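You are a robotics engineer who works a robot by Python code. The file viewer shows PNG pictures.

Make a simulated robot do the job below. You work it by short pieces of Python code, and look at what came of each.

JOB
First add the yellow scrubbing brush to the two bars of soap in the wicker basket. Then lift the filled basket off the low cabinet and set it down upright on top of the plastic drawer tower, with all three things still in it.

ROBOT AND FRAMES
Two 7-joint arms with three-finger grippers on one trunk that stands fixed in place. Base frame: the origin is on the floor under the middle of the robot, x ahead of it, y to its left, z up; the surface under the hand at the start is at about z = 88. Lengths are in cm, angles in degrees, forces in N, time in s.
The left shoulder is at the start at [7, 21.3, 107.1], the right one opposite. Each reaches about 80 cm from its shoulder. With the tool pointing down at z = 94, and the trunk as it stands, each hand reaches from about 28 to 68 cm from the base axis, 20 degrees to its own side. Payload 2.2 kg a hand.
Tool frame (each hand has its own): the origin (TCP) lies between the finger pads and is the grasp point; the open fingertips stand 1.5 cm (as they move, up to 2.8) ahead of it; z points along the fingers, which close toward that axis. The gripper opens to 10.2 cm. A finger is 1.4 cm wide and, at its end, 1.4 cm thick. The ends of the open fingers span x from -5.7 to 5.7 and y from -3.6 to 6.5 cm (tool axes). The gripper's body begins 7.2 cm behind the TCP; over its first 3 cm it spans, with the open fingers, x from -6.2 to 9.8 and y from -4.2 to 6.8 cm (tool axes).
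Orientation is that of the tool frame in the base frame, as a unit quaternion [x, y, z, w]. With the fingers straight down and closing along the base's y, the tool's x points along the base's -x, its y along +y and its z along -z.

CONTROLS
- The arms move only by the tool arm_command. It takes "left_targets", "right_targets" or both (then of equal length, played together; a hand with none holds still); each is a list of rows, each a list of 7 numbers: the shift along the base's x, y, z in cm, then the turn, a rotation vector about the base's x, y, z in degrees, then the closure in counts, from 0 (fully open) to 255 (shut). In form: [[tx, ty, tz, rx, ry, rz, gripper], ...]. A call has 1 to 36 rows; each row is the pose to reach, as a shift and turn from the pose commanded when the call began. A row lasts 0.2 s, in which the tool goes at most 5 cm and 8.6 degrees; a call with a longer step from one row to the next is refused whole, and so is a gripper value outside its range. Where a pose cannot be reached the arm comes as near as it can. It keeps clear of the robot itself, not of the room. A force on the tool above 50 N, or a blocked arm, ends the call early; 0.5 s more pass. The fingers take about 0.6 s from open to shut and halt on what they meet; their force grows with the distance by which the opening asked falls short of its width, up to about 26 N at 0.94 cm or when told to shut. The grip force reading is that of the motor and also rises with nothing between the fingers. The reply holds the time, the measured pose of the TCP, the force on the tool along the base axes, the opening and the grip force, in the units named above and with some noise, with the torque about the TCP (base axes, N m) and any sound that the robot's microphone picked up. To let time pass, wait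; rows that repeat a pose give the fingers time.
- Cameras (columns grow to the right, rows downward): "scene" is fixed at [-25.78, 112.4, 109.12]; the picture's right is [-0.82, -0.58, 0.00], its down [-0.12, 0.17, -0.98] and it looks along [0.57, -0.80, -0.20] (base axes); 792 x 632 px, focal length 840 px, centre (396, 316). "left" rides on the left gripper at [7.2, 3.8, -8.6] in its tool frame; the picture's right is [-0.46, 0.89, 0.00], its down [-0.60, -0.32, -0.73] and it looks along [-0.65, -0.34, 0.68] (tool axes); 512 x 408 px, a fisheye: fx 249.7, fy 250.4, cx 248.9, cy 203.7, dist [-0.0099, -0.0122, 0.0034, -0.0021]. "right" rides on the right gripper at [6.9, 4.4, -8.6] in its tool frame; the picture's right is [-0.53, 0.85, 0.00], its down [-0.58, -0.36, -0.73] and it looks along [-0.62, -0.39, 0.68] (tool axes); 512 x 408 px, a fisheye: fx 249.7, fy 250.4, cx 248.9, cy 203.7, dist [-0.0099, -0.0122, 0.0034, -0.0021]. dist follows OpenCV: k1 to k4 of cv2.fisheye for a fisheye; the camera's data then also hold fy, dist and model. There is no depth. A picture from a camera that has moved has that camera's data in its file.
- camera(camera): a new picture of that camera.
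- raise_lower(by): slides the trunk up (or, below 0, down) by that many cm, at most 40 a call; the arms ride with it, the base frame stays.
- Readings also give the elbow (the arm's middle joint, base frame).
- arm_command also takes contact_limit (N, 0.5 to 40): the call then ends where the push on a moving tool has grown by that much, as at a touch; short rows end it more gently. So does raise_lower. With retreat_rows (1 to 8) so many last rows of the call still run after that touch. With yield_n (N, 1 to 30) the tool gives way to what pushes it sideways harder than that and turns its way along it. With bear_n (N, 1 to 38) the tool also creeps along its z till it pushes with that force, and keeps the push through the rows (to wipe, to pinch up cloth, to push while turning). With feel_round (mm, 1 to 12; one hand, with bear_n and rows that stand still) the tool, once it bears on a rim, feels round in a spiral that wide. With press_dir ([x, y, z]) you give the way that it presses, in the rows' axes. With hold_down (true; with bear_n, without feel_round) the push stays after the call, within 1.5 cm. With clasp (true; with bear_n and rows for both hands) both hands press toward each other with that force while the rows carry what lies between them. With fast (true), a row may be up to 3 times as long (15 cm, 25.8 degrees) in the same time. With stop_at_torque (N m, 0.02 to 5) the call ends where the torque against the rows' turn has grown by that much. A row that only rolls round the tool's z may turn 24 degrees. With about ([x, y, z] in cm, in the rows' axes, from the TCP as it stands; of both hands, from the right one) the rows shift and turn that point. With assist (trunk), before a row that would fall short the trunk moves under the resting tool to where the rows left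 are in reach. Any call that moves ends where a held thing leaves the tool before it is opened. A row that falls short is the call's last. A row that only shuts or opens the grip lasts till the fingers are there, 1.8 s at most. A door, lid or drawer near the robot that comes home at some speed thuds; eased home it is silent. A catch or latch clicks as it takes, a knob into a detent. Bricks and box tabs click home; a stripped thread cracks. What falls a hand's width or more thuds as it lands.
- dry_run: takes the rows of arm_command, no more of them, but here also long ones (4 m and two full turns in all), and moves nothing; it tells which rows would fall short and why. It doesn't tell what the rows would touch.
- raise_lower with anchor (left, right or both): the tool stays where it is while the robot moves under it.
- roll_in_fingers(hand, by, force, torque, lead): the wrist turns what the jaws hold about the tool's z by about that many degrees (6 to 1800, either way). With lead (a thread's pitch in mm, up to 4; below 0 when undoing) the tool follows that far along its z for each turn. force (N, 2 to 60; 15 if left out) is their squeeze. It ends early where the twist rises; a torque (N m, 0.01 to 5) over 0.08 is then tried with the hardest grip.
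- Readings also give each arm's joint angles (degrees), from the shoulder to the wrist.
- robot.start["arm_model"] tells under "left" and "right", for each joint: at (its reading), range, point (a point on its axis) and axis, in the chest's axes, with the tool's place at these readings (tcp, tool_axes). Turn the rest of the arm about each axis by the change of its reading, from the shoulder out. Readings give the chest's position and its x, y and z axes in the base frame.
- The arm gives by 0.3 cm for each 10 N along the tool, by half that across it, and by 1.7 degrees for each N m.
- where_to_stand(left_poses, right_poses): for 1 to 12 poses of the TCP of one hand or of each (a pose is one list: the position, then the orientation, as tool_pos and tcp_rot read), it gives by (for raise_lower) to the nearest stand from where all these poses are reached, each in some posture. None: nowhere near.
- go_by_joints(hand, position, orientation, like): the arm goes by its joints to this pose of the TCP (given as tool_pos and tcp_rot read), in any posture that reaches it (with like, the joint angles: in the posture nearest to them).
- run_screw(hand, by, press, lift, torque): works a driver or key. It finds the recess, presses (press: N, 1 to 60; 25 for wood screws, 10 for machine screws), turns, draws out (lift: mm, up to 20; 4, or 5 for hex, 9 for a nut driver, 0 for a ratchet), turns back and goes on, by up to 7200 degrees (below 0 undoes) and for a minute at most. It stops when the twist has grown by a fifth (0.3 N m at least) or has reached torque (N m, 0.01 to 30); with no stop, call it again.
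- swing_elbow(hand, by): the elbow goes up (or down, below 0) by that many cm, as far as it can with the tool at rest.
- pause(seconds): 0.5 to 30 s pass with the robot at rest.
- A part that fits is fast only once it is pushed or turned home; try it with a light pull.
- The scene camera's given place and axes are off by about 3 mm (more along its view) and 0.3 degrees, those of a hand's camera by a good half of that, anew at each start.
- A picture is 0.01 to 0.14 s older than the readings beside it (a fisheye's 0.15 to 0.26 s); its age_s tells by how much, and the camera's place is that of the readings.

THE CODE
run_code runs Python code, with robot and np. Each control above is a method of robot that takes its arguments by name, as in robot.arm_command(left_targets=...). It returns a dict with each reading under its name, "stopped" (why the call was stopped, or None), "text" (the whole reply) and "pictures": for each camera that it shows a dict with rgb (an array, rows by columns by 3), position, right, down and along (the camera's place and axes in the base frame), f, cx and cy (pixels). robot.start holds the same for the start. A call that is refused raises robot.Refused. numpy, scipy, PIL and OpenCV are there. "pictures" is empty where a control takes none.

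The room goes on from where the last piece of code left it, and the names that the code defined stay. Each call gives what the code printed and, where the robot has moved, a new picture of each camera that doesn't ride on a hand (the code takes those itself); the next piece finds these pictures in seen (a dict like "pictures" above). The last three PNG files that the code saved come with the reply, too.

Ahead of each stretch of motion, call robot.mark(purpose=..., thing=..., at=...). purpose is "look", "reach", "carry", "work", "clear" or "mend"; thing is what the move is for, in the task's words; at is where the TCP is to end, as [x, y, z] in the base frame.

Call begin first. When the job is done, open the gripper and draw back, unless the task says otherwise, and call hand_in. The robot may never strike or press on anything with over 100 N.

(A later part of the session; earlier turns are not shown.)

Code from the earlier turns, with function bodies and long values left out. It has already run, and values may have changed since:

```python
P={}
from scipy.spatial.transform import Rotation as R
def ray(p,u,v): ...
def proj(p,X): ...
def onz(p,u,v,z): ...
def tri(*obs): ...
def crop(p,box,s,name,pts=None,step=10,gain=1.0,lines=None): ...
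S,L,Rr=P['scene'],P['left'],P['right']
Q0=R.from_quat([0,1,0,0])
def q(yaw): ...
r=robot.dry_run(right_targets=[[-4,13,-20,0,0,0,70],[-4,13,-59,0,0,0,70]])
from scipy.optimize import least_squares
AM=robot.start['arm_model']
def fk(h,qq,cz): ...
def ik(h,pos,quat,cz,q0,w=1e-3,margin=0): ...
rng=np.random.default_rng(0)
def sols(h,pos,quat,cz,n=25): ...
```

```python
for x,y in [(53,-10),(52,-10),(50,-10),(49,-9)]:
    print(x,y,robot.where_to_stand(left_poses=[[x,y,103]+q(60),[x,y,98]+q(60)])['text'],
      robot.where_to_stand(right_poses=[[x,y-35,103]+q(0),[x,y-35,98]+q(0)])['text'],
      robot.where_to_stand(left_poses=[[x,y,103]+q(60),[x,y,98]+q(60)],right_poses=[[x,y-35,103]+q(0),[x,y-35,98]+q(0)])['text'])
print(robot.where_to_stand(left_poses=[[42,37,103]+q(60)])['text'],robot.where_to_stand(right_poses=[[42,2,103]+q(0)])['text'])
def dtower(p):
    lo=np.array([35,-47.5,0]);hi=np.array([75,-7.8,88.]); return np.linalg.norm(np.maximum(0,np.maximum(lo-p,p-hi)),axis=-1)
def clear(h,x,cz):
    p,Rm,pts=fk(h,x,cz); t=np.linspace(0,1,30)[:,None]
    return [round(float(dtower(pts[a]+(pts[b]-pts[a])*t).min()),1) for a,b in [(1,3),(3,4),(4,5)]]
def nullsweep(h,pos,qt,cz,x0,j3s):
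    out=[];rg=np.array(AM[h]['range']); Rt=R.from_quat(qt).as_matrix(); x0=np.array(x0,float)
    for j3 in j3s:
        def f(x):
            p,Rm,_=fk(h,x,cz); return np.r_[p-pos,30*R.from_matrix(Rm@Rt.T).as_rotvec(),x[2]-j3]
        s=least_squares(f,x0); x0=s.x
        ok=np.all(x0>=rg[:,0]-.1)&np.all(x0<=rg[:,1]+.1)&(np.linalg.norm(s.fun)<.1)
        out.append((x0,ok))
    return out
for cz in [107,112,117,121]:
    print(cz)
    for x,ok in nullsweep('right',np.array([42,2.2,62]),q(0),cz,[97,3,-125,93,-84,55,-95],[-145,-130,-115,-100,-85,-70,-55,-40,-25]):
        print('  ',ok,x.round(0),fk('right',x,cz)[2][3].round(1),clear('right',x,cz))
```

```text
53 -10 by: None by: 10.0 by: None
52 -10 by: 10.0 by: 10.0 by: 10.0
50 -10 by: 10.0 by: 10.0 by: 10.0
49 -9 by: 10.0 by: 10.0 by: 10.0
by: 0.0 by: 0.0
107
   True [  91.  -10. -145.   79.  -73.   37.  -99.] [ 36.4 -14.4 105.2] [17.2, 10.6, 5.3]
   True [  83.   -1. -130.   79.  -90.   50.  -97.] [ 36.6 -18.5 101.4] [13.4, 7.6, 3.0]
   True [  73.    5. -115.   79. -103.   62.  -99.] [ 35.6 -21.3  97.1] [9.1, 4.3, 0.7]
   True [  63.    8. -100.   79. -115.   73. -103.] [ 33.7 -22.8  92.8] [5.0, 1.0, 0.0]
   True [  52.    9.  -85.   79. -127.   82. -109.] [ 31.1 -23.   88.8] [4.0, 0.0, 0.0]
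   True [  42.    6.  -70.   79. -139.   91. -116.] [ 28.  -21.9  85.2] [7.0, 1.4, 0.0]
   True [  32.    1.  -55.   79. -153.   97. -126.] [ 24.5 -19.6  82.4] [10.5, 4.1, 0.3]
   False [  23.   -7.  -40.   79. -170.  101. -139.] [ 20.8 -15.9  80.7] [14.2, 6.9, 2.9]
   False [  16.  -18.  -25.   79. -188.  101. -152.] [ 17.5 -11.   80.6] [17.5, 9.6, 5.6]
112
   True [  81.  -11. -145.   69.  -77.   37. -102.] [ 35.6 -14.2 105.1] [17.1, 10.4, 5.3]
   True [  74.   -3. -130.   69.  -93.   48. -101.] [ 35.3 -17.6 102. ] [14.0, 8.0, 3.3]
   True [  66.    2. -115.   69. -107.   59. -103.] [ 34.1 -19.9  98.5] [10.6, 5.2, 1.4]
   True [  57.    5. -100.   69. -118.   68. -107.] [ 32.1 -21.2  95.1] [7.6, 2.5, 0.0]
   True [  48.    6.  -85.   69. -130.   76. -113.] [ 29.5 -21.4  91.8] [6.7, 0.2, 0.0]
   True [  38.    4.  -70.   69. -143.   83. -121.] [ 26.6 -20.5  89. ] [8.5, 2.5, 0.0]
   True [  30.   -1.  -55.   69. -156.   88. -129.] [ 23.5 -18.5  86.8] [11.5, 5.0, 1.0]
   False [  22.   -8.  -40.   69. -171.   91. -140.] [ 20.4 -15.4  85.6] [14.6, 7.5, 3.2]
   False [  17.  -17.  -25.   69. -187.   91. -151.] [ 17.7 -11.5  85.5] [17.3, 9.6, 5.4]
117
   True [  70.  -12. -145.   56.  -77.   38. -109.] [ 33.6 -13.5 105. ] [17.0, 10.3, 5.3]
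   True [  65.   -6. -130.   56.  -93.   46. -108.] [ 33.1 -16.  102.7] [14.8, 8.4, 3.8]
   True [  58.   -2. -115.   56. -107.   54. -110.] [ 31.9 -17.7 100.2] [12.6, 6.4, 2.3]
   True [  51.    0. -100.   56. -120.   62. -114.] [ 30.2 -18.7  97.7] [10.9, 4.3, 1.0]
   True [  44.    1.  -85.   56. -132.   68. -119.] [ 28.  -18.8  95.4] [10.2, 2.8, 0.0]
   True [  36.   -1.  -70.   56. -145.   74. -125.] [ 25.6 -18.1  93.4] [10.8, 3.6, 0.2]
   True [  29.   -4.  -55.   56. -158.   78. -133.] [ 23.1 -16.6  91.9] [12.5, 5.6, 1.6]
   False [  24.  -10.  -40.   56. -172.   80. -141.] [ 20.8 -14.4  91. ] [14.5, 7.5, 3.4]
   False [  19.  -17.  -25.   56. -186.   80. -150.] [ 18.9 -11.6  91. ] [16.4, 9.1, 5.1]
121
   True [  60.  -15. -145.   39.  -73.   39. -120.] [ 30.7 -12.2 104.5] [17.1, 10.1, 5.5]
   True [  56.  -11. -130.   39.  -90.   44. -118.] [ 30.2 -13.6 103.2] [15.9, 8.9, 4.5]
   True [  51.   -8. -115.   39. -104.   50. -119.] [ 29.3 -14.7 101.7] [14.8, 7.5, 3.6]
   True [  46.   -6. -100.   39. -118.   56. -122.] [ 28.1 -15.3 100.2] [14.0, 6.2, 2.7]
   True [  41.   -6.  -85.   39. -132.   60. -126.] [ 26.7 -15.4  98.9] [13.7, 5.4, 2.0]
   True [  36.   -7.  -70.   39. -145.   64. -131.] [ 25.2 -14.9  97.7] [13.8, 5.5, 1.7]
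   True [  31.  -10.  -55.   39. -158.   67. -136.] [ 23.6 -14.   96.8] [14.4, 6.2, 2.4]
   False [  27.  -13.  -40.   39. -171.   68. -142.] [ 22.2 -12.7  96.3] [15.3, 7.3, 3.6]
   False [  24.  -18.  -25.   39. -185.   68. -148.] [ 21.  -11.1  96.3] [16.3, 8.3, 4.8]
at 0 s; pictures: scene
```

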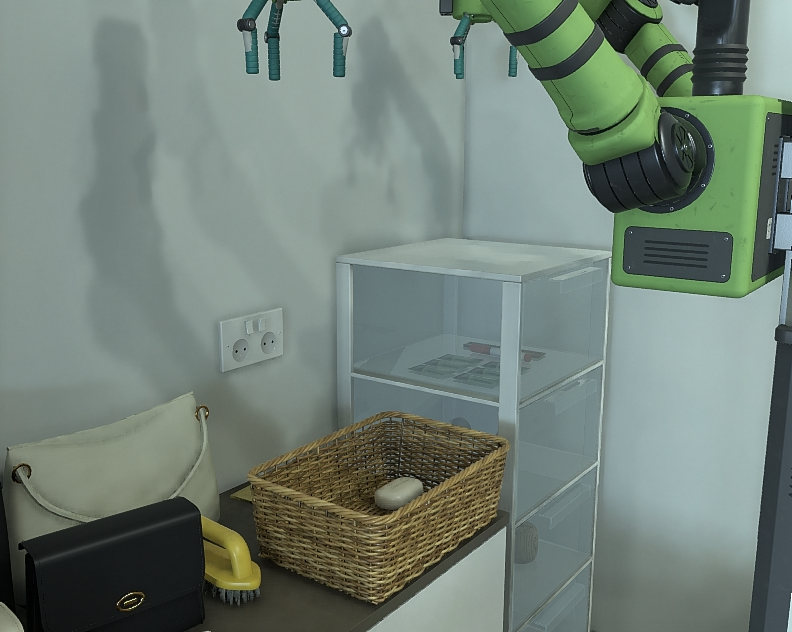

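```python
def qt(yaw,tilt=0,roll=0): return list((R.from_euler('x',roll,degrees=True)*R.from_euler('y',-tilt,degrees=True)*R.from_euler('z',yaw,degrees=True)*Q0).as_quat())
print(R.from_quat(qt(0,30)).apply([0,0,1]))
for tilt in [20,30,35]:
  for cz in [100,110,118]:
    print(tilt,cz)
    for x,ok in nullsweep('right',np.array([42,2.7,63.5]),qt(-60,tilt),cz,[97,3,-125,93,-84,55,-35],[-145,-125,-105,-85,-65,-45]):
        print('  ',ok,x.round(0),fk('right',x,cz)[2][3].round(1),clear('right',x,cz))
crop(P['scene'],(220,0,540,100),4,'a.png',step=20,gain=1.3)
```

```text
[ 0.5   0.   -0.87]
20 100
   True [ 110.  -16. -145.  104. -109.   37.   10.] [ 34.6 -11.5 107.7] [19.1, 12.3, 7.2]
   True [  92.    2. -125.  104. -119.   62.   -5.] [ 37.3 -20.1  99.6] [11.6, 6.2, 2.4]
   True [  73.   11. -105.  104. -131.   81.  -18.] [ 35.7 -24.3  90.8] [2.8, 0.0, 0.0]
   True [  54.   13.  -85.  104. -145.   94.  -33.] [ 31.6 -25.1  82.8] [3.4, 0.8, 0.6]
   True [  36.    8.  -65.  104. -162.  103.  -52.] [ 25.6 -22.7  76.2] [9.4, 5.2, 3.2]
   False [  17.   -6.  -45.  104. -186.  106.  -77.] [ 17.7 -16.4  72.2] [17.3, 11.0, 7.1]
20 110
   True [  87.  -12. -145.   90. -122.   45.    7.] [ 36.1 -13.5 106.3] [18.3, 11.0, 6.1]
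   True [  74.    2. -125.   90. -132.   61.   -9.] [ 35.5 -20.  100. ] [12.0, 6.2, 2.3]
   True [  58.    9. -105.   90. -144.   73.  -24.] [ 32.3 -23.3  93.5] [6.2, 1.4, 0.3]
   True [  42.   10.  -85.   90. -157.   82.  -39.] [ 27.5 -24.   87.9] [7.5, 3.9, 2.3]
   False [  26.    6.  -65.   90. -172.   87.  -56.] [ 21.6 -22.   83.5] [13.4, 8.4, 4.8]
   False [  12.   -4.  -45.   90. -189.   87.  -75.] [ 15.1 -17.1  81.2] [19.9, 13.2, 7.5]
20 118
   True [  70.  -11. -145.   72. -128.   43.   -0.] [ 33.8 -13.9 106.1] [18.1, 10.7, 5.8]
   True [  60.   -1. -125.   72. -139.   55.  -14.] [ 32.4 -18.4 101.8] [14.0, 7.3, 3.1]
   True [  48.    5. -105.   72. -150.   63.  -28.] [ 29.1 -21.   97.4] [11.1, 4.7, 1.8]
   True [  36.    6.  -85.   72. -163.   68.  -42.] [ 24.8 -21.5  93.6] [11.6, 6.1, 3.6]
   False [  23.    2.  -65.   72. -176.   71.  -56.] [ 19.9 -20.   90.7] [15.3, 9.9, 5.6]
   False [  12.   -6.  -45.   72. -190.   70.  -72.] [ 15.1 -16.4  89.3] [20.0, 13.7, 7.7]
30 100
   True [ 108.  -18. -145.  108. -125.   48.   26.] [ 34.5 -10.3 106.6] [18.2, 11.0, 7.1]
   True [  88.    2. -125.  108. -134.   72.    4.] [ 37.2 -19.8  97.5] [9.5, 4.1, 1.0]
   True [  68.   11. -105.  108. -146.   87.  -14.] [ 34.7 -24.4  88.3] [0.4, 0.0, 0.0]
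   True [  48.   13.  -85.  108. -160.   97.  -33.] [ 29.6 -25.2  80.3] [5.4, 3.3, 3.3]
   False [  28.    7.  -65.  108. -178.  101.  -54.] [ 22.5 -22.6  74.1] [12.5, 8.6, 6.4]
   False [   9.   -7.  -45.  108. -200.   97.  -81.] [ 13.4 -15.8  71. ] [21.6, 15.2, 9.9]
30 110
   True [  84.  -12. -145.   93. -137.   56.   18.] [ 35.7 -13.3 104.5] [16.5, 9.0, 5.3]
   True [  69.    2. -125.   93. -148.   69.   -1.] [ 34.7 -20.1  97.9] [9.9, 4.0, 1.2]
   True [  53.   10. -105.   93. -160.   78.  -19.] [ 30.8 -23.6  91.4] [5.4, 2.5, 2.5]
   False [  37.   11.  -85.   93. -172.   82.  -36.] [ 25.2 -24.3  86.1] [9.8, 6.6, 5.3]
   False [  20.    7.  -65.   93. -186.   83.  -54.] [ 18.7 -22.3  82.2] [16.3, 11.6, 7.7]
   False [   5.   -4.  -45.   93. -201.   78.  -74.] [ 11.6 -17.1  80.5] [23.4, 16.8, 10.0]
30 118
   True [  67.  -11. -145.   74. -144.   53.   12.] [ 33.  -13.9 104.4] [16.6, 8.9, 5.1]
   True [  56.   -1. -125.   74. -155.   61.   -4.] [ 31.2 -18.7 100. ] [12.6, 5.8, 3.1]
   False [  44.    5. -105.   74. -167.   66.  -20.] [ 27.5 -21.4  95.7] [10.8, 5.4, 4.4]
   False [  31.    6.  -85.   74. -179.   68.  -35.] [ 22.7 -21.9  92.2] [13.0, 8.7, 6.4]
   False [  18.    3.  -65.   74. -191.   67.  -51.] [ 17.4 -20.3  89.6] [17.7, 12.8, 8.4]
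   False [   6.   -5.  -45.   74. -203.   62.  -67.] [ 12.1 -16.6  88.6] [22.9, 16.9, 10.0]
35 100
   True [ 106.  -19. -145.  110. -130.   55.   31.] [ 34.5  -9.9 105.5] [17.3, 10.1, 7.0]
   True [  85.    1. -125.  110. -140.   78.    7.] [ 37.  -19.7  96.1] [8.1, 2.7, 0.4]
   True [  65.   11. -105.  110. -154.   91.  -13.] [ 34.1 -24.3  86.8] [0.9, 0.6, 0.6]
   False [  45.   13.  -85.  110. -169.   98.  -33.] [ 28.4 -25.2  79. ] [6.6, 4.8, 4.8]
   False [  25.    7.  -65.  110. -186.   98.  -56.] [ 20.7 -22.6  73.1] [14.3, 10.3, 8.1]
   False [   4.   -7.  -45.  110. -206.   91.  -82.] [ 11.2 -15.6  70.7] [23.8, 17.3, 11.2]
35 110
   True [  81.  -12. -145.   93. -143.   62.   22.] [ 35.4 -13.2 103.3] [15.3, 7.8, 4.8]
   True [  67.    2. -125.   93. -155.   74.    1.] [ 34.1 -20.1  96.6] [8.6, 2.8, 1.7]
   False [  50.   10. -105.   93. -167.   80.  -17.] [ 29.8 -23.7  90.3] [5.7, 3.7, 3.7]
   False [  34.   11.  -85.   93. -180.   82.  -35.] [ 24.  -24.4  85.2] [11.0, 8.1, 6.8]
   False [  17.    7.  -65.   93. -193.   80.  -53.] [ 17.2 -22.3  81.6] [17.8, 13.2, 9.2]
   False [   2.   -4.  -45.   93. -207.   73.  -73.] [ 10.  -17.1  80.2] [25.0, 18.5, 11.1]
35 118
   True [  64.  -11. -145.   74. -150.   58.   16.] [ 32.4 -13.9 103.3] [15.6, 7.9, 5.0]
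   True [  54.   -1. -125.   74. -163.   65.   -1.] [ 30.4 -18.7  99. ] [11.9, 5.4, 3.9]
   False [  41.    5. -105.   74. -175.   68.  -17.] [ 26.5 -21.4  94.9] [10.9, 6.3, 5.8]
   False [  28.    6.  -85.   74. -187.   67.  -32.] [ 21.5 -21.9  91.5] [13.9, 10.0, 7.8]
   False [  15.    3.  -65.   74. -199.   64.  -48.] [ 16.1 -20.3  89.2] [18.9, 14.2, 9.7]
   False [   3.   -5.  -45.   74. -210.   58.  -64.] [ 10.9 -16.6  88.4] [24.1, 18.3, 11.1]
at 0 s; pictures: a.png
```

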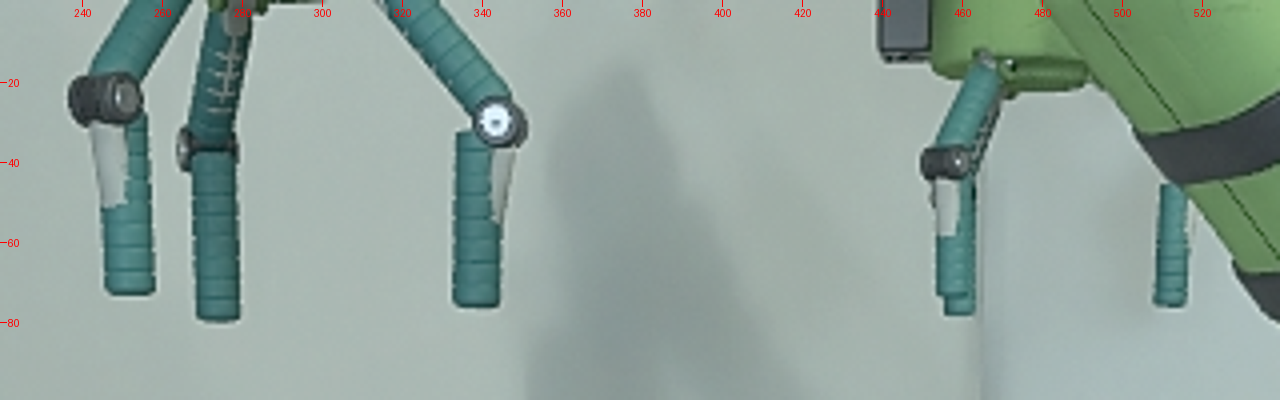

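```python
def flipok(x,h='right'):
    y=x.copy(); y[4]=(y[4]+360)%360-180; y[5]=-y[5]; y[6]=0
    rg=np.array(AM[h]['range']); return np.all(y>=rg[:,0])&np.all(y<=rg[:,1])
j3s=[-145,-135,-125,-115,-105,-95,-85,-75,-65,-55,-45,-35]
print(j3s)
for gx in [42,39]:
 for tilt,roll in [(0,0),(0,-8),(15,0),(15,-8),(25,0),(25,-8),(35,0),(40,0)]:
  for cz in [121,126]:
    o=nullsweep('right',np.array([gx,2.7,63.5]),qt(-60,tilt,roll),cz,[60,-10,-140,60,-120,50,-5],j3s)
    print(gx,tilt,roll,cz,'j4 %3.0f'%o[0][0][3],' '.join('%4.1f%s'%(min(clear('right',x,cz)),'*' if ok else ('f' if flipok(x) else '-')) for x,ok in o))
```

```text
[-145, -135, -125, -115, -105, -95, -85, -75, -65, -55, -45, -35]
42 0 0 121 j4  45  6.7*  5.9*  5.2*  4.5*  3.8*  3.2*  2.7*  2.3*  2.2*  2.6*  3.4f  4.4f
42 0 0 126 j4  11  7.2f  7.0f  6.9f  6.7f  6.6f  6.5f  6.4f  6.4f  6.4f  6.4f  6.5f  6.6f
42 0 -8 121 j4  33  8.6*  7.9*  7.2*  6.6*  6.0*  5.4*  5.0*  4.8*  4.9*  5.3f  5.9f  6.6f
42 0 -8 126 j4  11  9.0-  8.8f  8.6f  8.4f  8.3f  8.2f  8.1f  8.1f  8.1f  8.2f  8.3f  8.4-
42 15 0 121 j4  60  6.2*  5.1*  4.1*  3.1*  2.4*  2.3*  2.8*  3.7*  4.7f  5.6f  6.6f  7.5f
42 15 0 126 j4  39  6.5*  5.9*  5.4*  5.0*  4.7*  4.6*  4.8*  5.1*  5.6f  6.1f  6.7f  7.3f
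42 15 -8 121 j4  53  8.1*  6.9*  5.8*  4.8*  4.1*  3.9*  4.4*  5.2f  6.2f  7.3f  8.4f  9.4f
42 15 -8 126 j4  21  8.9*  8.6*  8.3*  8.1*  7.9*  7.9*  7.9*  8.1f  8.3f  8.6f  9.0f  9.3f
42 25 0 121 j4  65  5.6*  4.4*  3.6*  3.4*  3.8*  4.6f  5.5f  6.4f  7.3f  8.1f  8.9f  9.5f
42 25 0 126 j4  44  6.4*  5.9*  5.6*  5.4*  5.6*  6.0f  6.5f  7.1f  7.8f  8.3f  8.9f  9.4f
42 25 -8 121 j4  58  7.4*  6.2*  5.2*  4.7*  4.8*  5.5f  6.5f  7.6f  8.6f  9.7f 10.6f 11.5f
42 25 -8 126 j4  33  8.7*  8.2*  7.9*  7.7*  7.8*  8.0f  8.3f  8.8f  9.4f 10.0f 10.5f 11.1f
42 35 0 121 j4  65  5.6*  4.9*  4.9f  5.5f  6.4f  7.3f  8.2f  9.1f  9.9f 10.5f 11.1f 11.5f
42 35 0 126 j4  44  7.4*  7.1*  7.1f  7.4f  7.9f  8.5f  9.1f  9.7f 10.2f 10.7f 11.0f 11.4f
42 40 0 121 j4  64  5.9*  5.5f  5.9f  6.8f  7.8f  8.7f  9.6f 10.4f 11.1f 11.7f 12.1f 12.4f
42 40 0 126 j4  41  8.2*  8.1f  8.3f  8.7f  9.2f  9.8f 10.4f 10.9f 11.4f 11.8f 12.1f 12.3f
39 0 0 121 j4  56  6.6*  5.7*  4.8*  3.9*  3.1*  2.4*  1.9*  2.2*  3.0*  4.0*  5.0f  6.0f
39 0 0 126 j4  31  7.0*  6.5*  6.1*  5.7*  5.3*  5.0*  4.9*  4.9*  5.1*  5.4*  5.8f  6.2f
39 0 -8 121 j4  47  8.6*  7.6*  6.6*  5.7*  4.8*  4.1*  3.9*  4.2*  4.9*  5.9f  6.9f  7.9f
39 0 -8 126 j4  11  9.2-  9.0-  8.9f  8.7f  8.6f  8.6f  8.5f  8.6f  8.6f  8.7f  8.9-  9.0-
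39 15 0 121 j4  68  6.2*  5.0*  4.0*  3.4*  3.4*  4.0*  4.9*  5.8f  6.8f  7.7f  8.5f  9.3f
39 15 0 126 j4  49  6.7*  6.1*  5.5*  5.2*  5.2*  5.5*  6.0*  6.6f  7.3f  7.9f  8.6f  9.1f
39 15 -8 121 j4  61  8.1*  6.8*  5.7*  4.9*  4.6*  5.1*  6.0*  7.1f  8.2f  9.3f 10.4f 11.3f
39 15 -8 126 j4  39  8.9*  8.3*  7.8*  7.5*  7.4*  7.5*  7.9f  8.4f  9.0f  9.7f 10.3f 11.0f
39 25 0 121 j4  71  6.2*  5.2*  4.8*  5.1*  5.9f  6.8f  7.8f  8.7f  9.6f 10.3f 10.9f 11.4f
39 25 0 126 j4  53  7.3*  6.8*  6.6*  6.8*  7.2f  7.8f  8.5f  9.2f  9.9f 10.4f 10.9f 11.3f
39 25 -8 121 j4  64  7.8*  6.6*  5.8*  5.8*  6.4*  7.4f  8.6f  9.8f 10.9f 11.9f 12.7f 13.4f
39 25 -8 126 j4  44  9.2*  8.6*  8.3*  8.3*  8.6f  9.1f  9.8f 10.5f 11.3f 12.0f 12.6f 13.1f
39 35 0 121 j4  70  6.7*  6.2*  6.6f  7.5f  8.7f  9.7f 10.7f 11.5f 12.3f 12.8f 13.2f 13.4f
39 35 0 126 j4  51  8.6*  8.4f  8.6f  9.1f  9.8f 10.6f 11.3f 11.9f 12.5f 12.9f 13.2f 13.3f
39 40 0 121 j4  69  7.1*  7.0f  7.6f  8.7f 10.0f 11.1f 12.0f 12.9f 13.5f 14.0f 14.3f 14.3f
39 40 0 126 j4  49  9.5f  9.5f  9.8f 10.5f 11.2f 12.0f 12.6f 13.2f 13.7f 14.0f 14.2f 14.3f
at 0 s; pictures: none, as the robot has not moved
```

```python
qa=np.array(robot.start['left_joint angles'])
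for cz,z in [(107,85),(100,78)]:
  for yaw in [51,-9]:
    for x,ok in nullsweep('left',np.array([51,43.6,z]),qt(yaw),cz,[100,49,-127,65,111,-66,55],[-125,-105,-85,-65]):
        path=[fk('left',qa+(x-qa)*t,cz) for t in np.linspace(0,1,9)]
        print(cz,yaw,ok,x.round(0))
        if yaw==51: print('    ',[tuple(int(v) for v in p[0].round(0)) for p in path],[int(np.degrees(np.arccos(-p[1][2,2]*.9999))) for p in path])
```

```text
107 51 True [ 111.   60. -125.   76.  105.  -77.   62.]
     [(42, 39, 118), (38, 49, 116), (34, 56, 109), (32, 59, 100), (34, 57, 92), (38, 53, 86), (43, 48, 83), (47, 44, 82), (51, 44, 85)] [0, 6, 12, 18, 22, 24, 21, 13, 0]
107 51 True [  99.   63. -105.   76.   96.  -84.   64.]
     [(42, 39, 118), (38, 49, 116), (34, 56, 110), (32, 59, 103), (34, 58, 95), (37, 55, 88), (42, 50, 84), (47, 46, 83), (51, 44, 85)] [0, 5, 9, 13, 17, 19, 17, 11, 0]
107 51 True [ 86.  63. -85.  76.  88. -91.  64.]
     [(42, 39, 118), (38, 48, 116), (35, 55, 111), (33, 59, 104), (33, 59, 96), (36, 57, 90), (41, 52, 86), (46, 48, 84), (51, 44, 85)] [0, 4, 7, 10, 13, 15, 14, 9, 0]
107 51 True [ 73.  61. -65.  76.  80. -97.  63.]
     [(42, 39, 118), (39, 48, 116), (35, 55, 111), (33, 58, 105), (34, 59, 98), (36, 57, 91), (40, 54, 87), (46, 49, 85), (51, 44, 85)] [0, 3, 6, 8, 10, 12, 11, 7, 0]
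107 -9 True [ 111.   60. -125.   76.  105.  -77.    2.]
107 -9 True [  99.   63. -105.   76.   96.  -84.    3.]
107 -9 True [ 86.  63. -85.  76.  88. -91.   4.]
107 -9 True [ 73.  61. -65.  76.  80. -97.   3.]
100 51 True [ 111.   60. -125.   76.  105.  -77.   62.]
     [(42, 39, 111), (38, 49, 109), (34, 56, 102), (32, 59, 93), (34, 57, 85), (38, 53, 79), (43, 48, 76), (47, 44, 75), (51, 44, 78)] [0, 6, 12, 18, 22, 24, 21, 13, 0]
100 51 True [  99.   63. -105.   76.   96.  -84.   64.]
     [(42, 39, 111), (38, 49, 109), (34, 56, 103), (32, 59, 96), (34, 58, 88), (37, 55, 81), (42, 50, 77), (47, 46, 76), (51, 44, 78)] [0, 5, 9, 13, 17, 19, 17, 11, 0]
100 51 True [ 86.  63. -85.  76.  88. -91.  64.]
     [(42, 39, 111), (38, 48, 109), (35, 55, 104), (33, 59, 97), (33, 59, 89), (36, 57, 83), (41, 52, 79), (46, 48, 77), (51, 44, 78)] [0, 4, 7, 10, 13, 15, 14, 9, 0]
100 51 True [ 73.  61. -65.  76.  80. -97.  63.]
     [(42, 39, 111), (39, 48, 109), (35, 55, 104), (33, 58, 98), (34, 59, 91), (36, 57, 84), (40, 54, 80), (46, 49, 78), (51, 44, 78)] [0, 3, 6, 8, 10, 12, 11, 7, 0]
100 -9 True [ 111.   60. -125.   76.  105.  -77.    2.]
100 -9 True [  99.   63. -105.   76.   96.  -84.    3.]
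100 -9 True [ 86.  63. -85.  76.  88. -91.   4.]
100 -9 True [ 73.  61. -65.  76.  80. -97.   3.]
at 0 s; pictures: none, as the robot has not moved
```

```python
def show(r):
    print(r['text'])
def snap(c,name=None,s=2,gain=1.3):
    p=robot.camera(camera=c)['pictures'][c]
    if name: crop(p,(0,0,p['rgb'].shape[1],p['rgb'].shape[0]),s,name,step=50,gain=gain)
    return p
robot.mark(purpose='reach',thing='yellow scrubbing brush',at=[51.7,43.6,59.5])
r=robot.go_by_joints(hand='left',position=[51.5,43.8,80],orientation=qt(51),like=[95,58,-110,70,100,-75,60])
show(r); last=r
L1=snap('left','a.png',3)
```

```text
t: 4.5
left_tool_pos: [51.51, 43.82, 80.02]
left_tcp_rot: [-0.43, 0.903, -0.001, -0.001]
left_force: [-0.2, 0.0, -0.2]
left_ft_torque: [-0.02, -0.03, 0.0]
left_gripper_width: 9.98
left_grasp_force: 0.2
left_joint angles: [92.5, 60.6, -105.7, 72.2, 95.7, -77.5, 61.7]
left_elbow: [24.17, 46.26, 107.33]
right_tool_pos: [46.37, -11.03, 121.12]
right_tcp_rot: [0.0, 1.0, 0.001, 0.001]
right_force: [0.4, 0.0, 0.4]
right_ft_torque: [0.0, -0.01, -0.02]
right_gripper_width: 9.97
right_grasp_force: 0.1
right_joint angles: [137.8, 15.4, -103.1, 56.6, -50.6, 115.1, -135.1]
right_elbow: [27.51, -26.6, 128.9]
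trunk travel left (down, up): [-60.9, 33.1]
chest position: [0.07, -0.01, 107.04]
chest axes: [[1.0, 0.0, 0.0], [0.0, 1.0, 0.0], [0.0, 0.0, 1.0]]
at 5 s; pictures: scene, a.png
```

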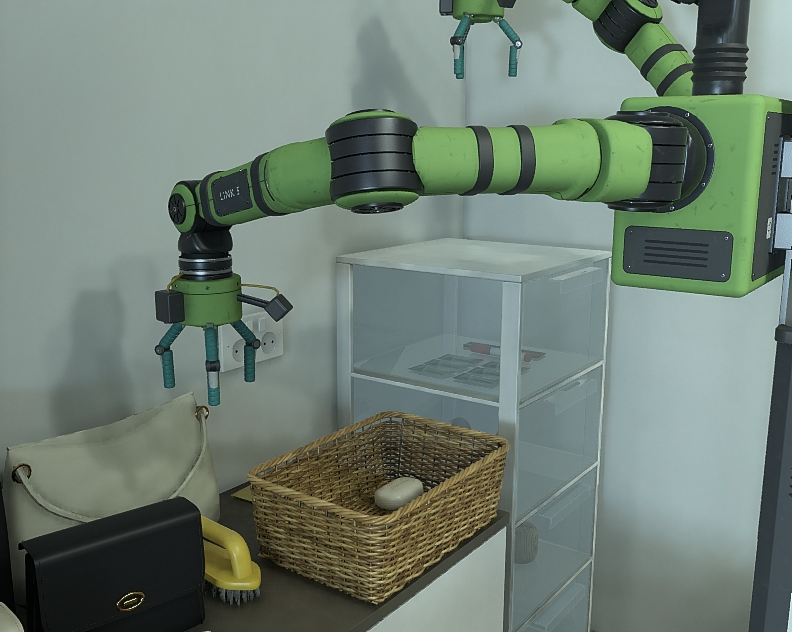

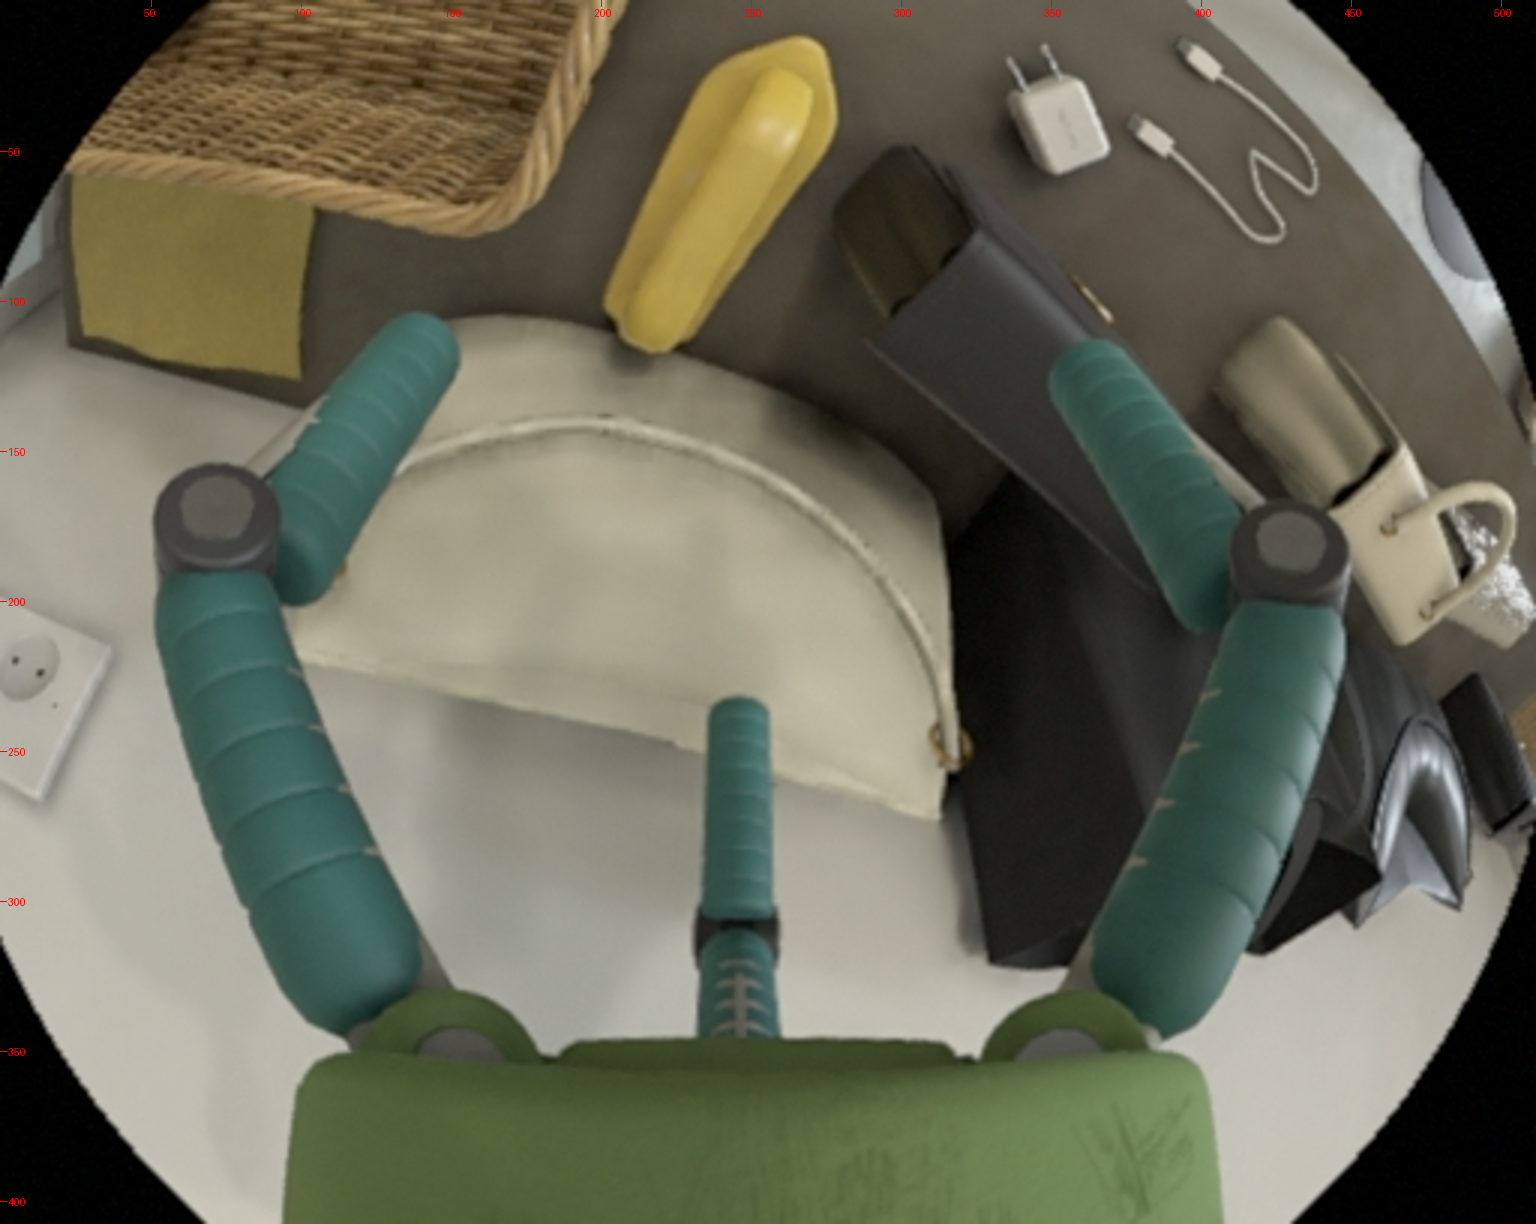

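```python
S1=seen['scene']
print('cloth corner',tri((S,229,496),(L,247.5,125.5),(Rr,379,52),(L1,99.5,126)))
print('bag corner',tri((S,183,497),(L1,288,113)),tri((S,200,512),(L1,324,77)))
print('tip',tri((L,271.3,25.5),(L1,268,12)))
print('handle end',tri((L,288.5,78.5),(L1,215,116.5)))
print('bend',tri((S,238,537),(L,276,40),(L1,255,45)))
for z in [58.5,59.5]:
    print(z,[onz(L1,u,v,z).round(1) for u,v in [(241,47),(262,58),(226,73),(245,83),(210,98),(231,108),(215,116.5)]])
print('rim',[onz(L1,u,v,64).round(1) for u,v in [(207,2),(195,35),(183,60),(196,2),(183,33),(173,56),(150,78),(100,68),(50,58),(150,68),(100,59),(50,51)]])
# handle top line from scene: intersect rays with vertical plane through the handle axis
def onplane(p,u,v,a,n):
    o,d=ray(p,u,v); return o+d*((np.array(a)-o)@n)/(d@n)
n=np.array([np.sin(np.radians(9)),np.cos(np.radians(9)),0])
for u,v in [(201,514),(217,521),(234,530),(203,536),(224,546),(203,572),(238,605)]: print((u,v),onplane(S,u,v,[51,43.1,0],n).round(1))
crop(L1,(170,0,330,140),7,'a.png',gain=1.1)
crop(S1,(140,100,430,420),4,'b.png',step=20,gain=1.3)
```

```text
cloth corner (array([71.76, 22.62, 51.78]), [0.14, 0.37, 0.33, 0.34])
bag corner (array([52.44, 48.31, 65.83]), [0.2, 0.2]) (array([47.55, 49.75, 65.62]), [0.05, 0.05])
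tip (array([44.74, 44.18, 47.95]), [0.49, 0.49])
handle end (array([58.7 , 42.08, 60.6 ]), [0.1, 0.1])
bend (array([48.08, 43.36, 59.58]), [0.08, 0.54, 0.56])
58.5 [array([49.7, 41.9, 58.5]), array([50. , 44.7, 58.5]), array([53.4, 41.5, 58.5]), array([53.8, 44.1, 58.5]), array([57.4, 40.8, 58.5]), array([57.8, 43.8, 58.5]), array([59.8, 42.3, 58.5])]
59.5 [array([49.5, 41.8, 59.5]), array([49.8, 44.6, 59.5]), array([53.1, 41.5, 59.5]), array([53.5, 44. , 59.5]), array([57. , 40.8, 59.5]), array([57.3, 43.7, 59.5]), array([59.2, 42.2, 59.5])]
rim [array([45.4, 37. , 64. ]), array([48.9, 37.1, 64. ]), array([51.8, 36.8, 64. ]), array([45.7, 36. , 64. ]), array([49.1, 35.9, 64. ]), array([51.7, 35.7, 64. ]), array([54.7, 33.9, 64. ]), array([54.9, 27.7, 64. ]), array([54.6, 19.9, 64. ]), array([53.6, 33.6, 64. ]), array([53.8, 27.5, 64. ]), array([53.7, 19.8, 64. ])]
(201, 514) [56.  42.3 60.2]
(217, 521) [52.3 42.9 60.5]
(234, 530) [48.5 43.5 60.5]
(203, 536) [55.8 42.3 57.1]
(224, 546) [50.9 43.1 57.4]
(203, 572) [56.2 42.3 51.7]
(238, 605) [48.3 43.5 50.1]
at 5 s; pictures: a.png, b.png
```

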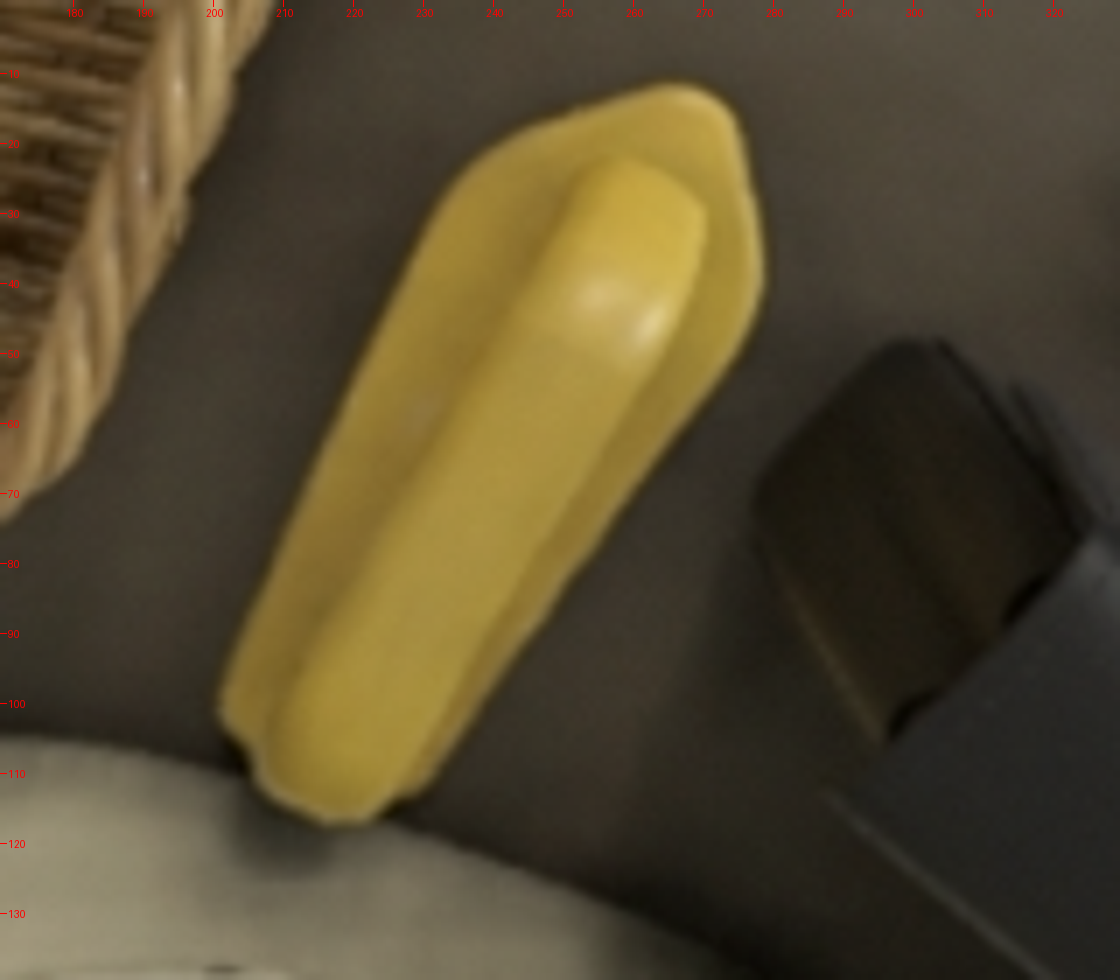

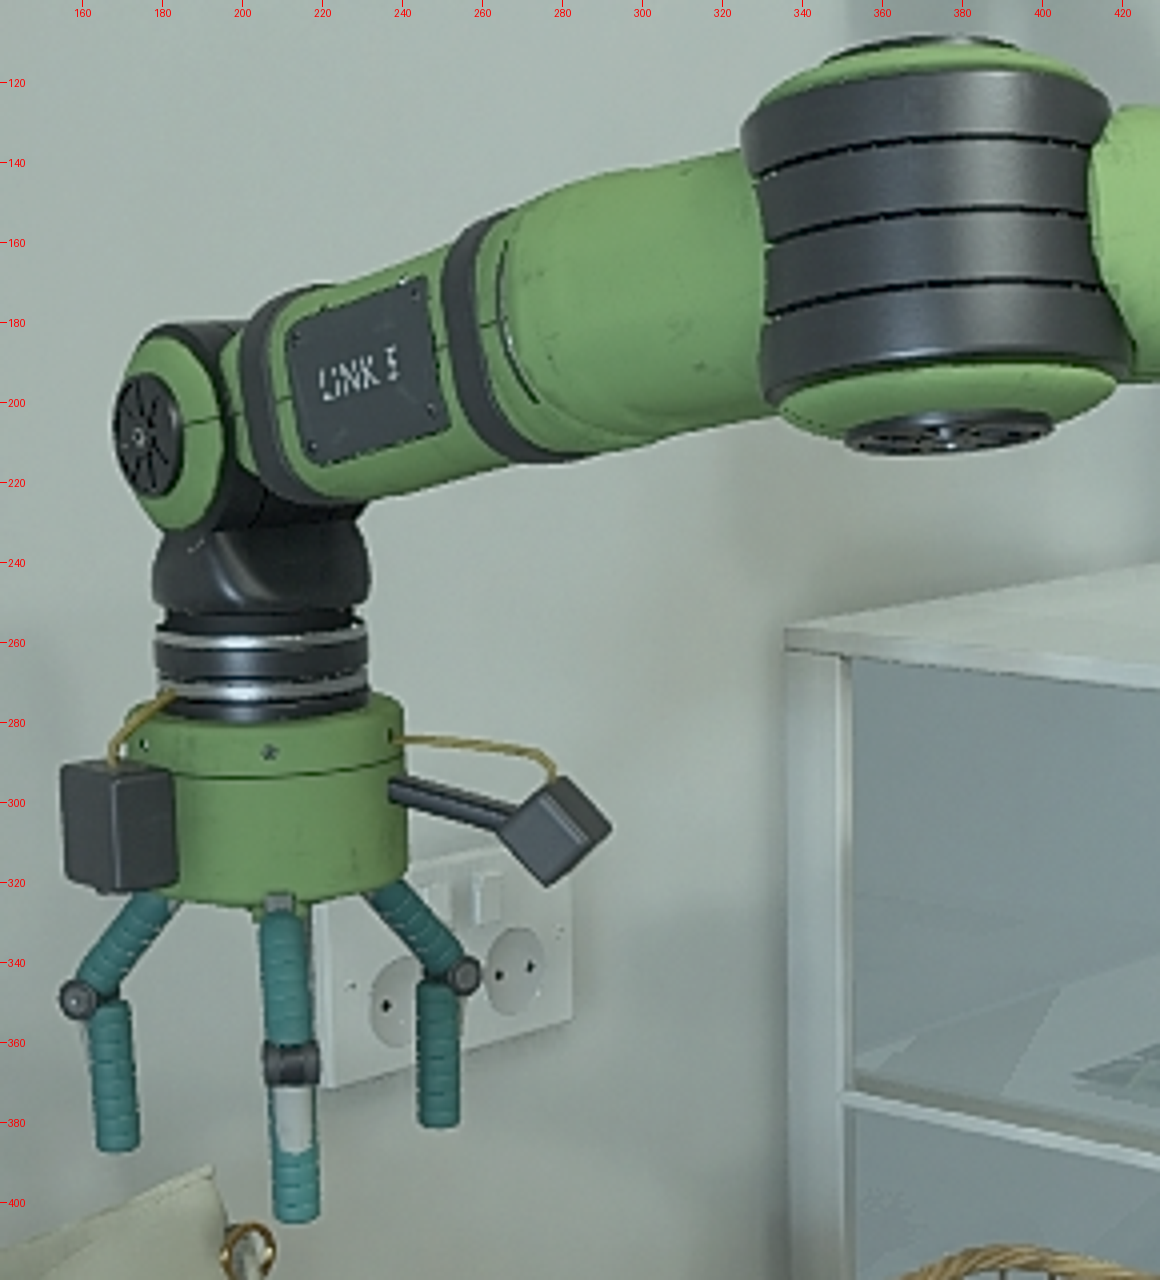

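```python
from scipy.spatial.transform import Slerp
G={'left':0,'right':0}
def pose(h,r=None):
    r=r or last; return np.array(r[h+'_tool_pos'],float),R.from_quat(r[h+'_tcp_rot'])
def ease(t): return t*t*(3-2*t)
def bez(ctrl,s):
    c=np.array(ctrl,float)
    while len(c)>1: c=c[:-1]*(1-s)+c[1:]*s
    return c[0]
def rows(h,ctrl,quat=None,g=None,n=10,gspan=(0,1),rspan=(0,1),lin=False):
    p0,R0=pose(h); g0=G[h]; g=g0 if g is None else g
    rv=np.zeros(3) if quat is None else (R.from_quat(quat)*R0.inv()).as_rotvec(degrees=True)
    out=[]
    for i in range(1,n+1):
        t=i/n; s=t if lin else ease(t)
        p=bez([p0]+list(ctrl),s)
        sg=np.clip((t-gspan[0])/(gspan[1]-gspan[0]),0,1); sr=ease(np.clip((t-rspan[0])/(rspan[1]-rspan[0]),0,1))
        out.append([float(v) for v in np.r_[p-p0,rv*sr]]+[int(round(g0+(g-g0)*sg))])
    return out
def brief(r):
    print('t',r['t'],'stopped',r['stopped'],'chest',r['chest position'])
    for h in ['left','right']:
        print(h,r[h+'_tool_pos'],r[h+'_tcp_rot'],'F',r[h+'_force'],'T',r[h+'_ft_torque'],'w',r[h+'_gripper_width'],'gf',r[h+'_grasp_force'],'\n    q',r[h+'_joint angles'],'elb',r[h+'_elbow'])
    known=set(robot.start.keys())
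    for k in r:
        if k not in known: print('  >>',k,r[k])
def go(left=None,right=None,**kw):
    global last
    a={}
    if left is not None: a['left_targets']=left
    if right is not None: a['right_targets']=right
    r=robot.arm_command(**a,**kw); last=r
    if left is not None: G['left']=left[-1][6]
    if right is not None: G['right']=right[-1][6]
    brief(r); return r
full=rows('left',[[52.1,43.8,59.5]],qt(52.5),75,n=10)
d=robot.dry_run(left_targets=full); print(d['text'])
if 'every row' in d['text']:
    go(left=rows('left',[[52.1,43.8,68]],qt(52.5),75,n=6,gspan=(0,.6)))
    L2=snap('left','a.png',2)
```

```text
every row is in reach
t 6.4 stopped None chest [0.07, -0.01, 107.04]
left [51.97, 43.77, 68.09] [-0.442, 0.897, -0.001, 0.0] F [-0.5, -0.2, 0.5] T [0.01, 0.01, -0.02] w 6.96 gf 0.1 
    q [75.9, 52.7, -104.5, 59.2, 96.1, -63.5, 58.6] elb [26.59, 43.73, 101.64]
right [46.37, -11.03, 121.12] [0.0, 1.0, 0.001, 0.001] F [-0.8, -0.5, -0.6] T [-0.02, 0.0, 0.01] w 9.97 gf 0.1 
    q [137.8, 15.4, -103.1, 56.6, -50.6, 115.1, -135.1] elb [27.52, -26.6, 128.59]
  >> left joints allow a turn about the tool's z of [230.0, -110.0]
at 6 s; pictures: scene, a.png
```

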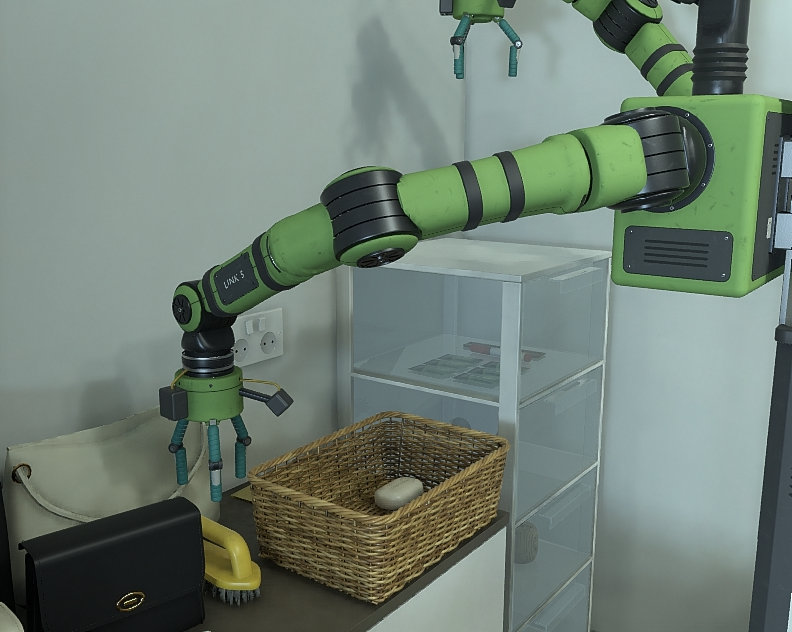

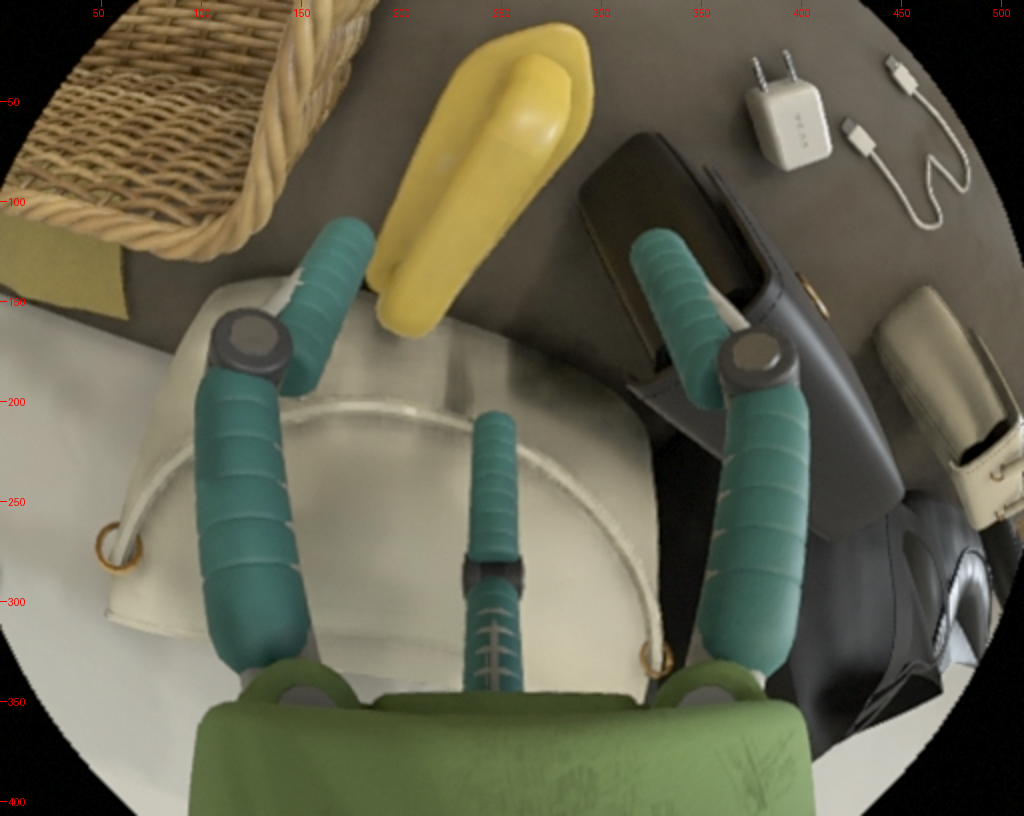

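```python
print('handle end',tri((L1,215,116.5),(L2,202,167)))
print('bag corner',tri((L1,288,113),(L2,313,192)))
print([onz(L2,u,v,59).round(1) for u,v in [(245,57),(278,76),(218,99),(250,118),(192,142),(222,157)]])
print('rim',[onz(L2,u,v,64).round(1) for u,v in [(166,2),(145,2),(152,55),(131,50),(138,100),(120,95),(90,129),(90,111),(30,113),(30,98)]])
print('cab',tri((S,229,496),(L1,99.5,126),(L2,63.5,159)))
crop(L2,(60,0,330,190),5,'a.png',gain=1.0,lines=[[[48,43.4,59],[58,42.1,59]],[[48,43.4,60.4],[58,42.1,60.4]]])
```

```text
handle end (array([60.22, 42.41, 57.61]), [0.06, 0.06])
bag corner (array([52.76, 48.62, 65.38]), [0.03, 0.03])
[array([48.4, 41.8, 59. ]), array([48.7, 44.5, 59. ]), array([52.3, 41.3, 59. ]), array([52.8, 44.2, 59. ]), array([56.8, 40.7, 59. ]), array([57.3, 43.6, 59. ])]
rim [array([45.9, 36.7, 64. ]), array([46.1, 35.6, 64. ]), array([48.8, 36.9, 64. ]), array([48.8, 35.6, 64. ]), array([51.7, 36.7, 64. ]), array([51.7, 35.5, 64. ]), array([54.7, 33.6, 64. ]), array([53.3, 33.6, 64. ]), array([54.8, 27.9, 64. ]), array([53.5, 28. , 64. ])]
cab (array([72.38, 21.87, 51.15]), [0.2, 0.05, 0.22])
at 6 s; pictures: a.png
```

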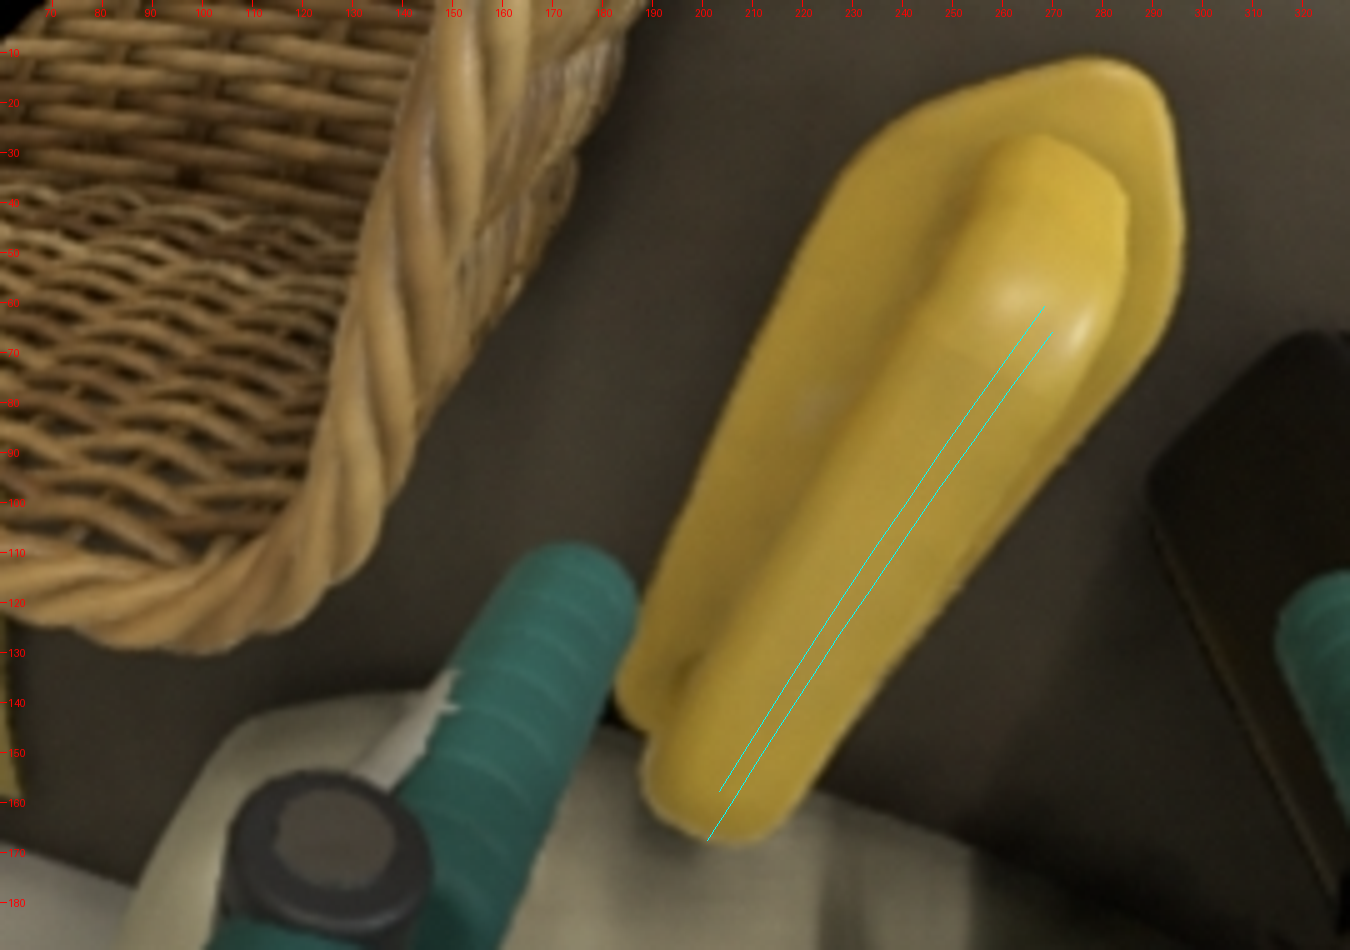

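```python
r=go(left=rows('left',[[52.1,43.75,62],[52.2,43.6,59.3]],None,None,n=6,lin=True),contact_limit=6)
if r['stopped'] is None:
    go(left=[[0,-0.05,0,0,0,0,115],[0,-0.1,0,0,0,0,150],[0,-0.1,0,0,0,0,190],[0,-0.1,0,0,0,0,255]])
L3=snap('left','a.png',2)
```

```text
t 10.5 stopped None chest [0.01, -0.03, 107.22]
left [52.44, 43.54, 59.37] [-0.442, 0.897, -0.001, 0.0] F [-0.1, 0.2, -0.3] T [-0.02, 0.0, -0.02] w 6.96 gf 0.1 
    q [63.7, 39.9, -102.3, 35.9, 102.6, -56.5, 47.0] elb [28.97, 38.65, 95.51]
right [46.37, -11.03, 121.12] [0.0, 1.0, 0.001, 0.001] F [0.7, -0.5, 0.0] T [-0.01, -0.03, 0.02] w 9.97 gf 0.1 
    q [137.9, 15.3, -103.1, 56.2, -50.6, 115.3, -135.2] elb [27.57, -26.53, 129.11]
  >> left joints allow a turn about the tool's z of [220.0, -120.0]
t 12.2 stopped None chest [-0.02, -0.05, 107.23]
left [52.45, 43.53, 59.37] [-0.442, 0.897, -0.001, 0.0] F [0.8, 0.2, 2.2] T [-0.04, -0.01, 0.01] w 3.5 gf 26.0 
    q [63.6, 39.7, -102.2, 35.6, 102.6, -56.6, 46.8] elb [28.8, 38.41, 95.62]
right [46.34, -11.05, 121.13] [0.0, 1.0, 0.001, 0.001] F [-0.2, 0.2, -0.1] T [0.03, -0.05, 0.0] w 9.97 gf 0.0 
    q [137.9, 15.3, -103.1, 56.2, -50.6, 115.3, -135.2] elb [27.57, -26.53, 129.11]
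  >> left_mean force [-0.45, 0.02, 1.18]
  >> right_mean force [0.08, 0.03, -0.14]
  >> left joints allow a turn about the tool's z of [220.0, -120.0]
at 12 s; pictures: scene, a.png
```

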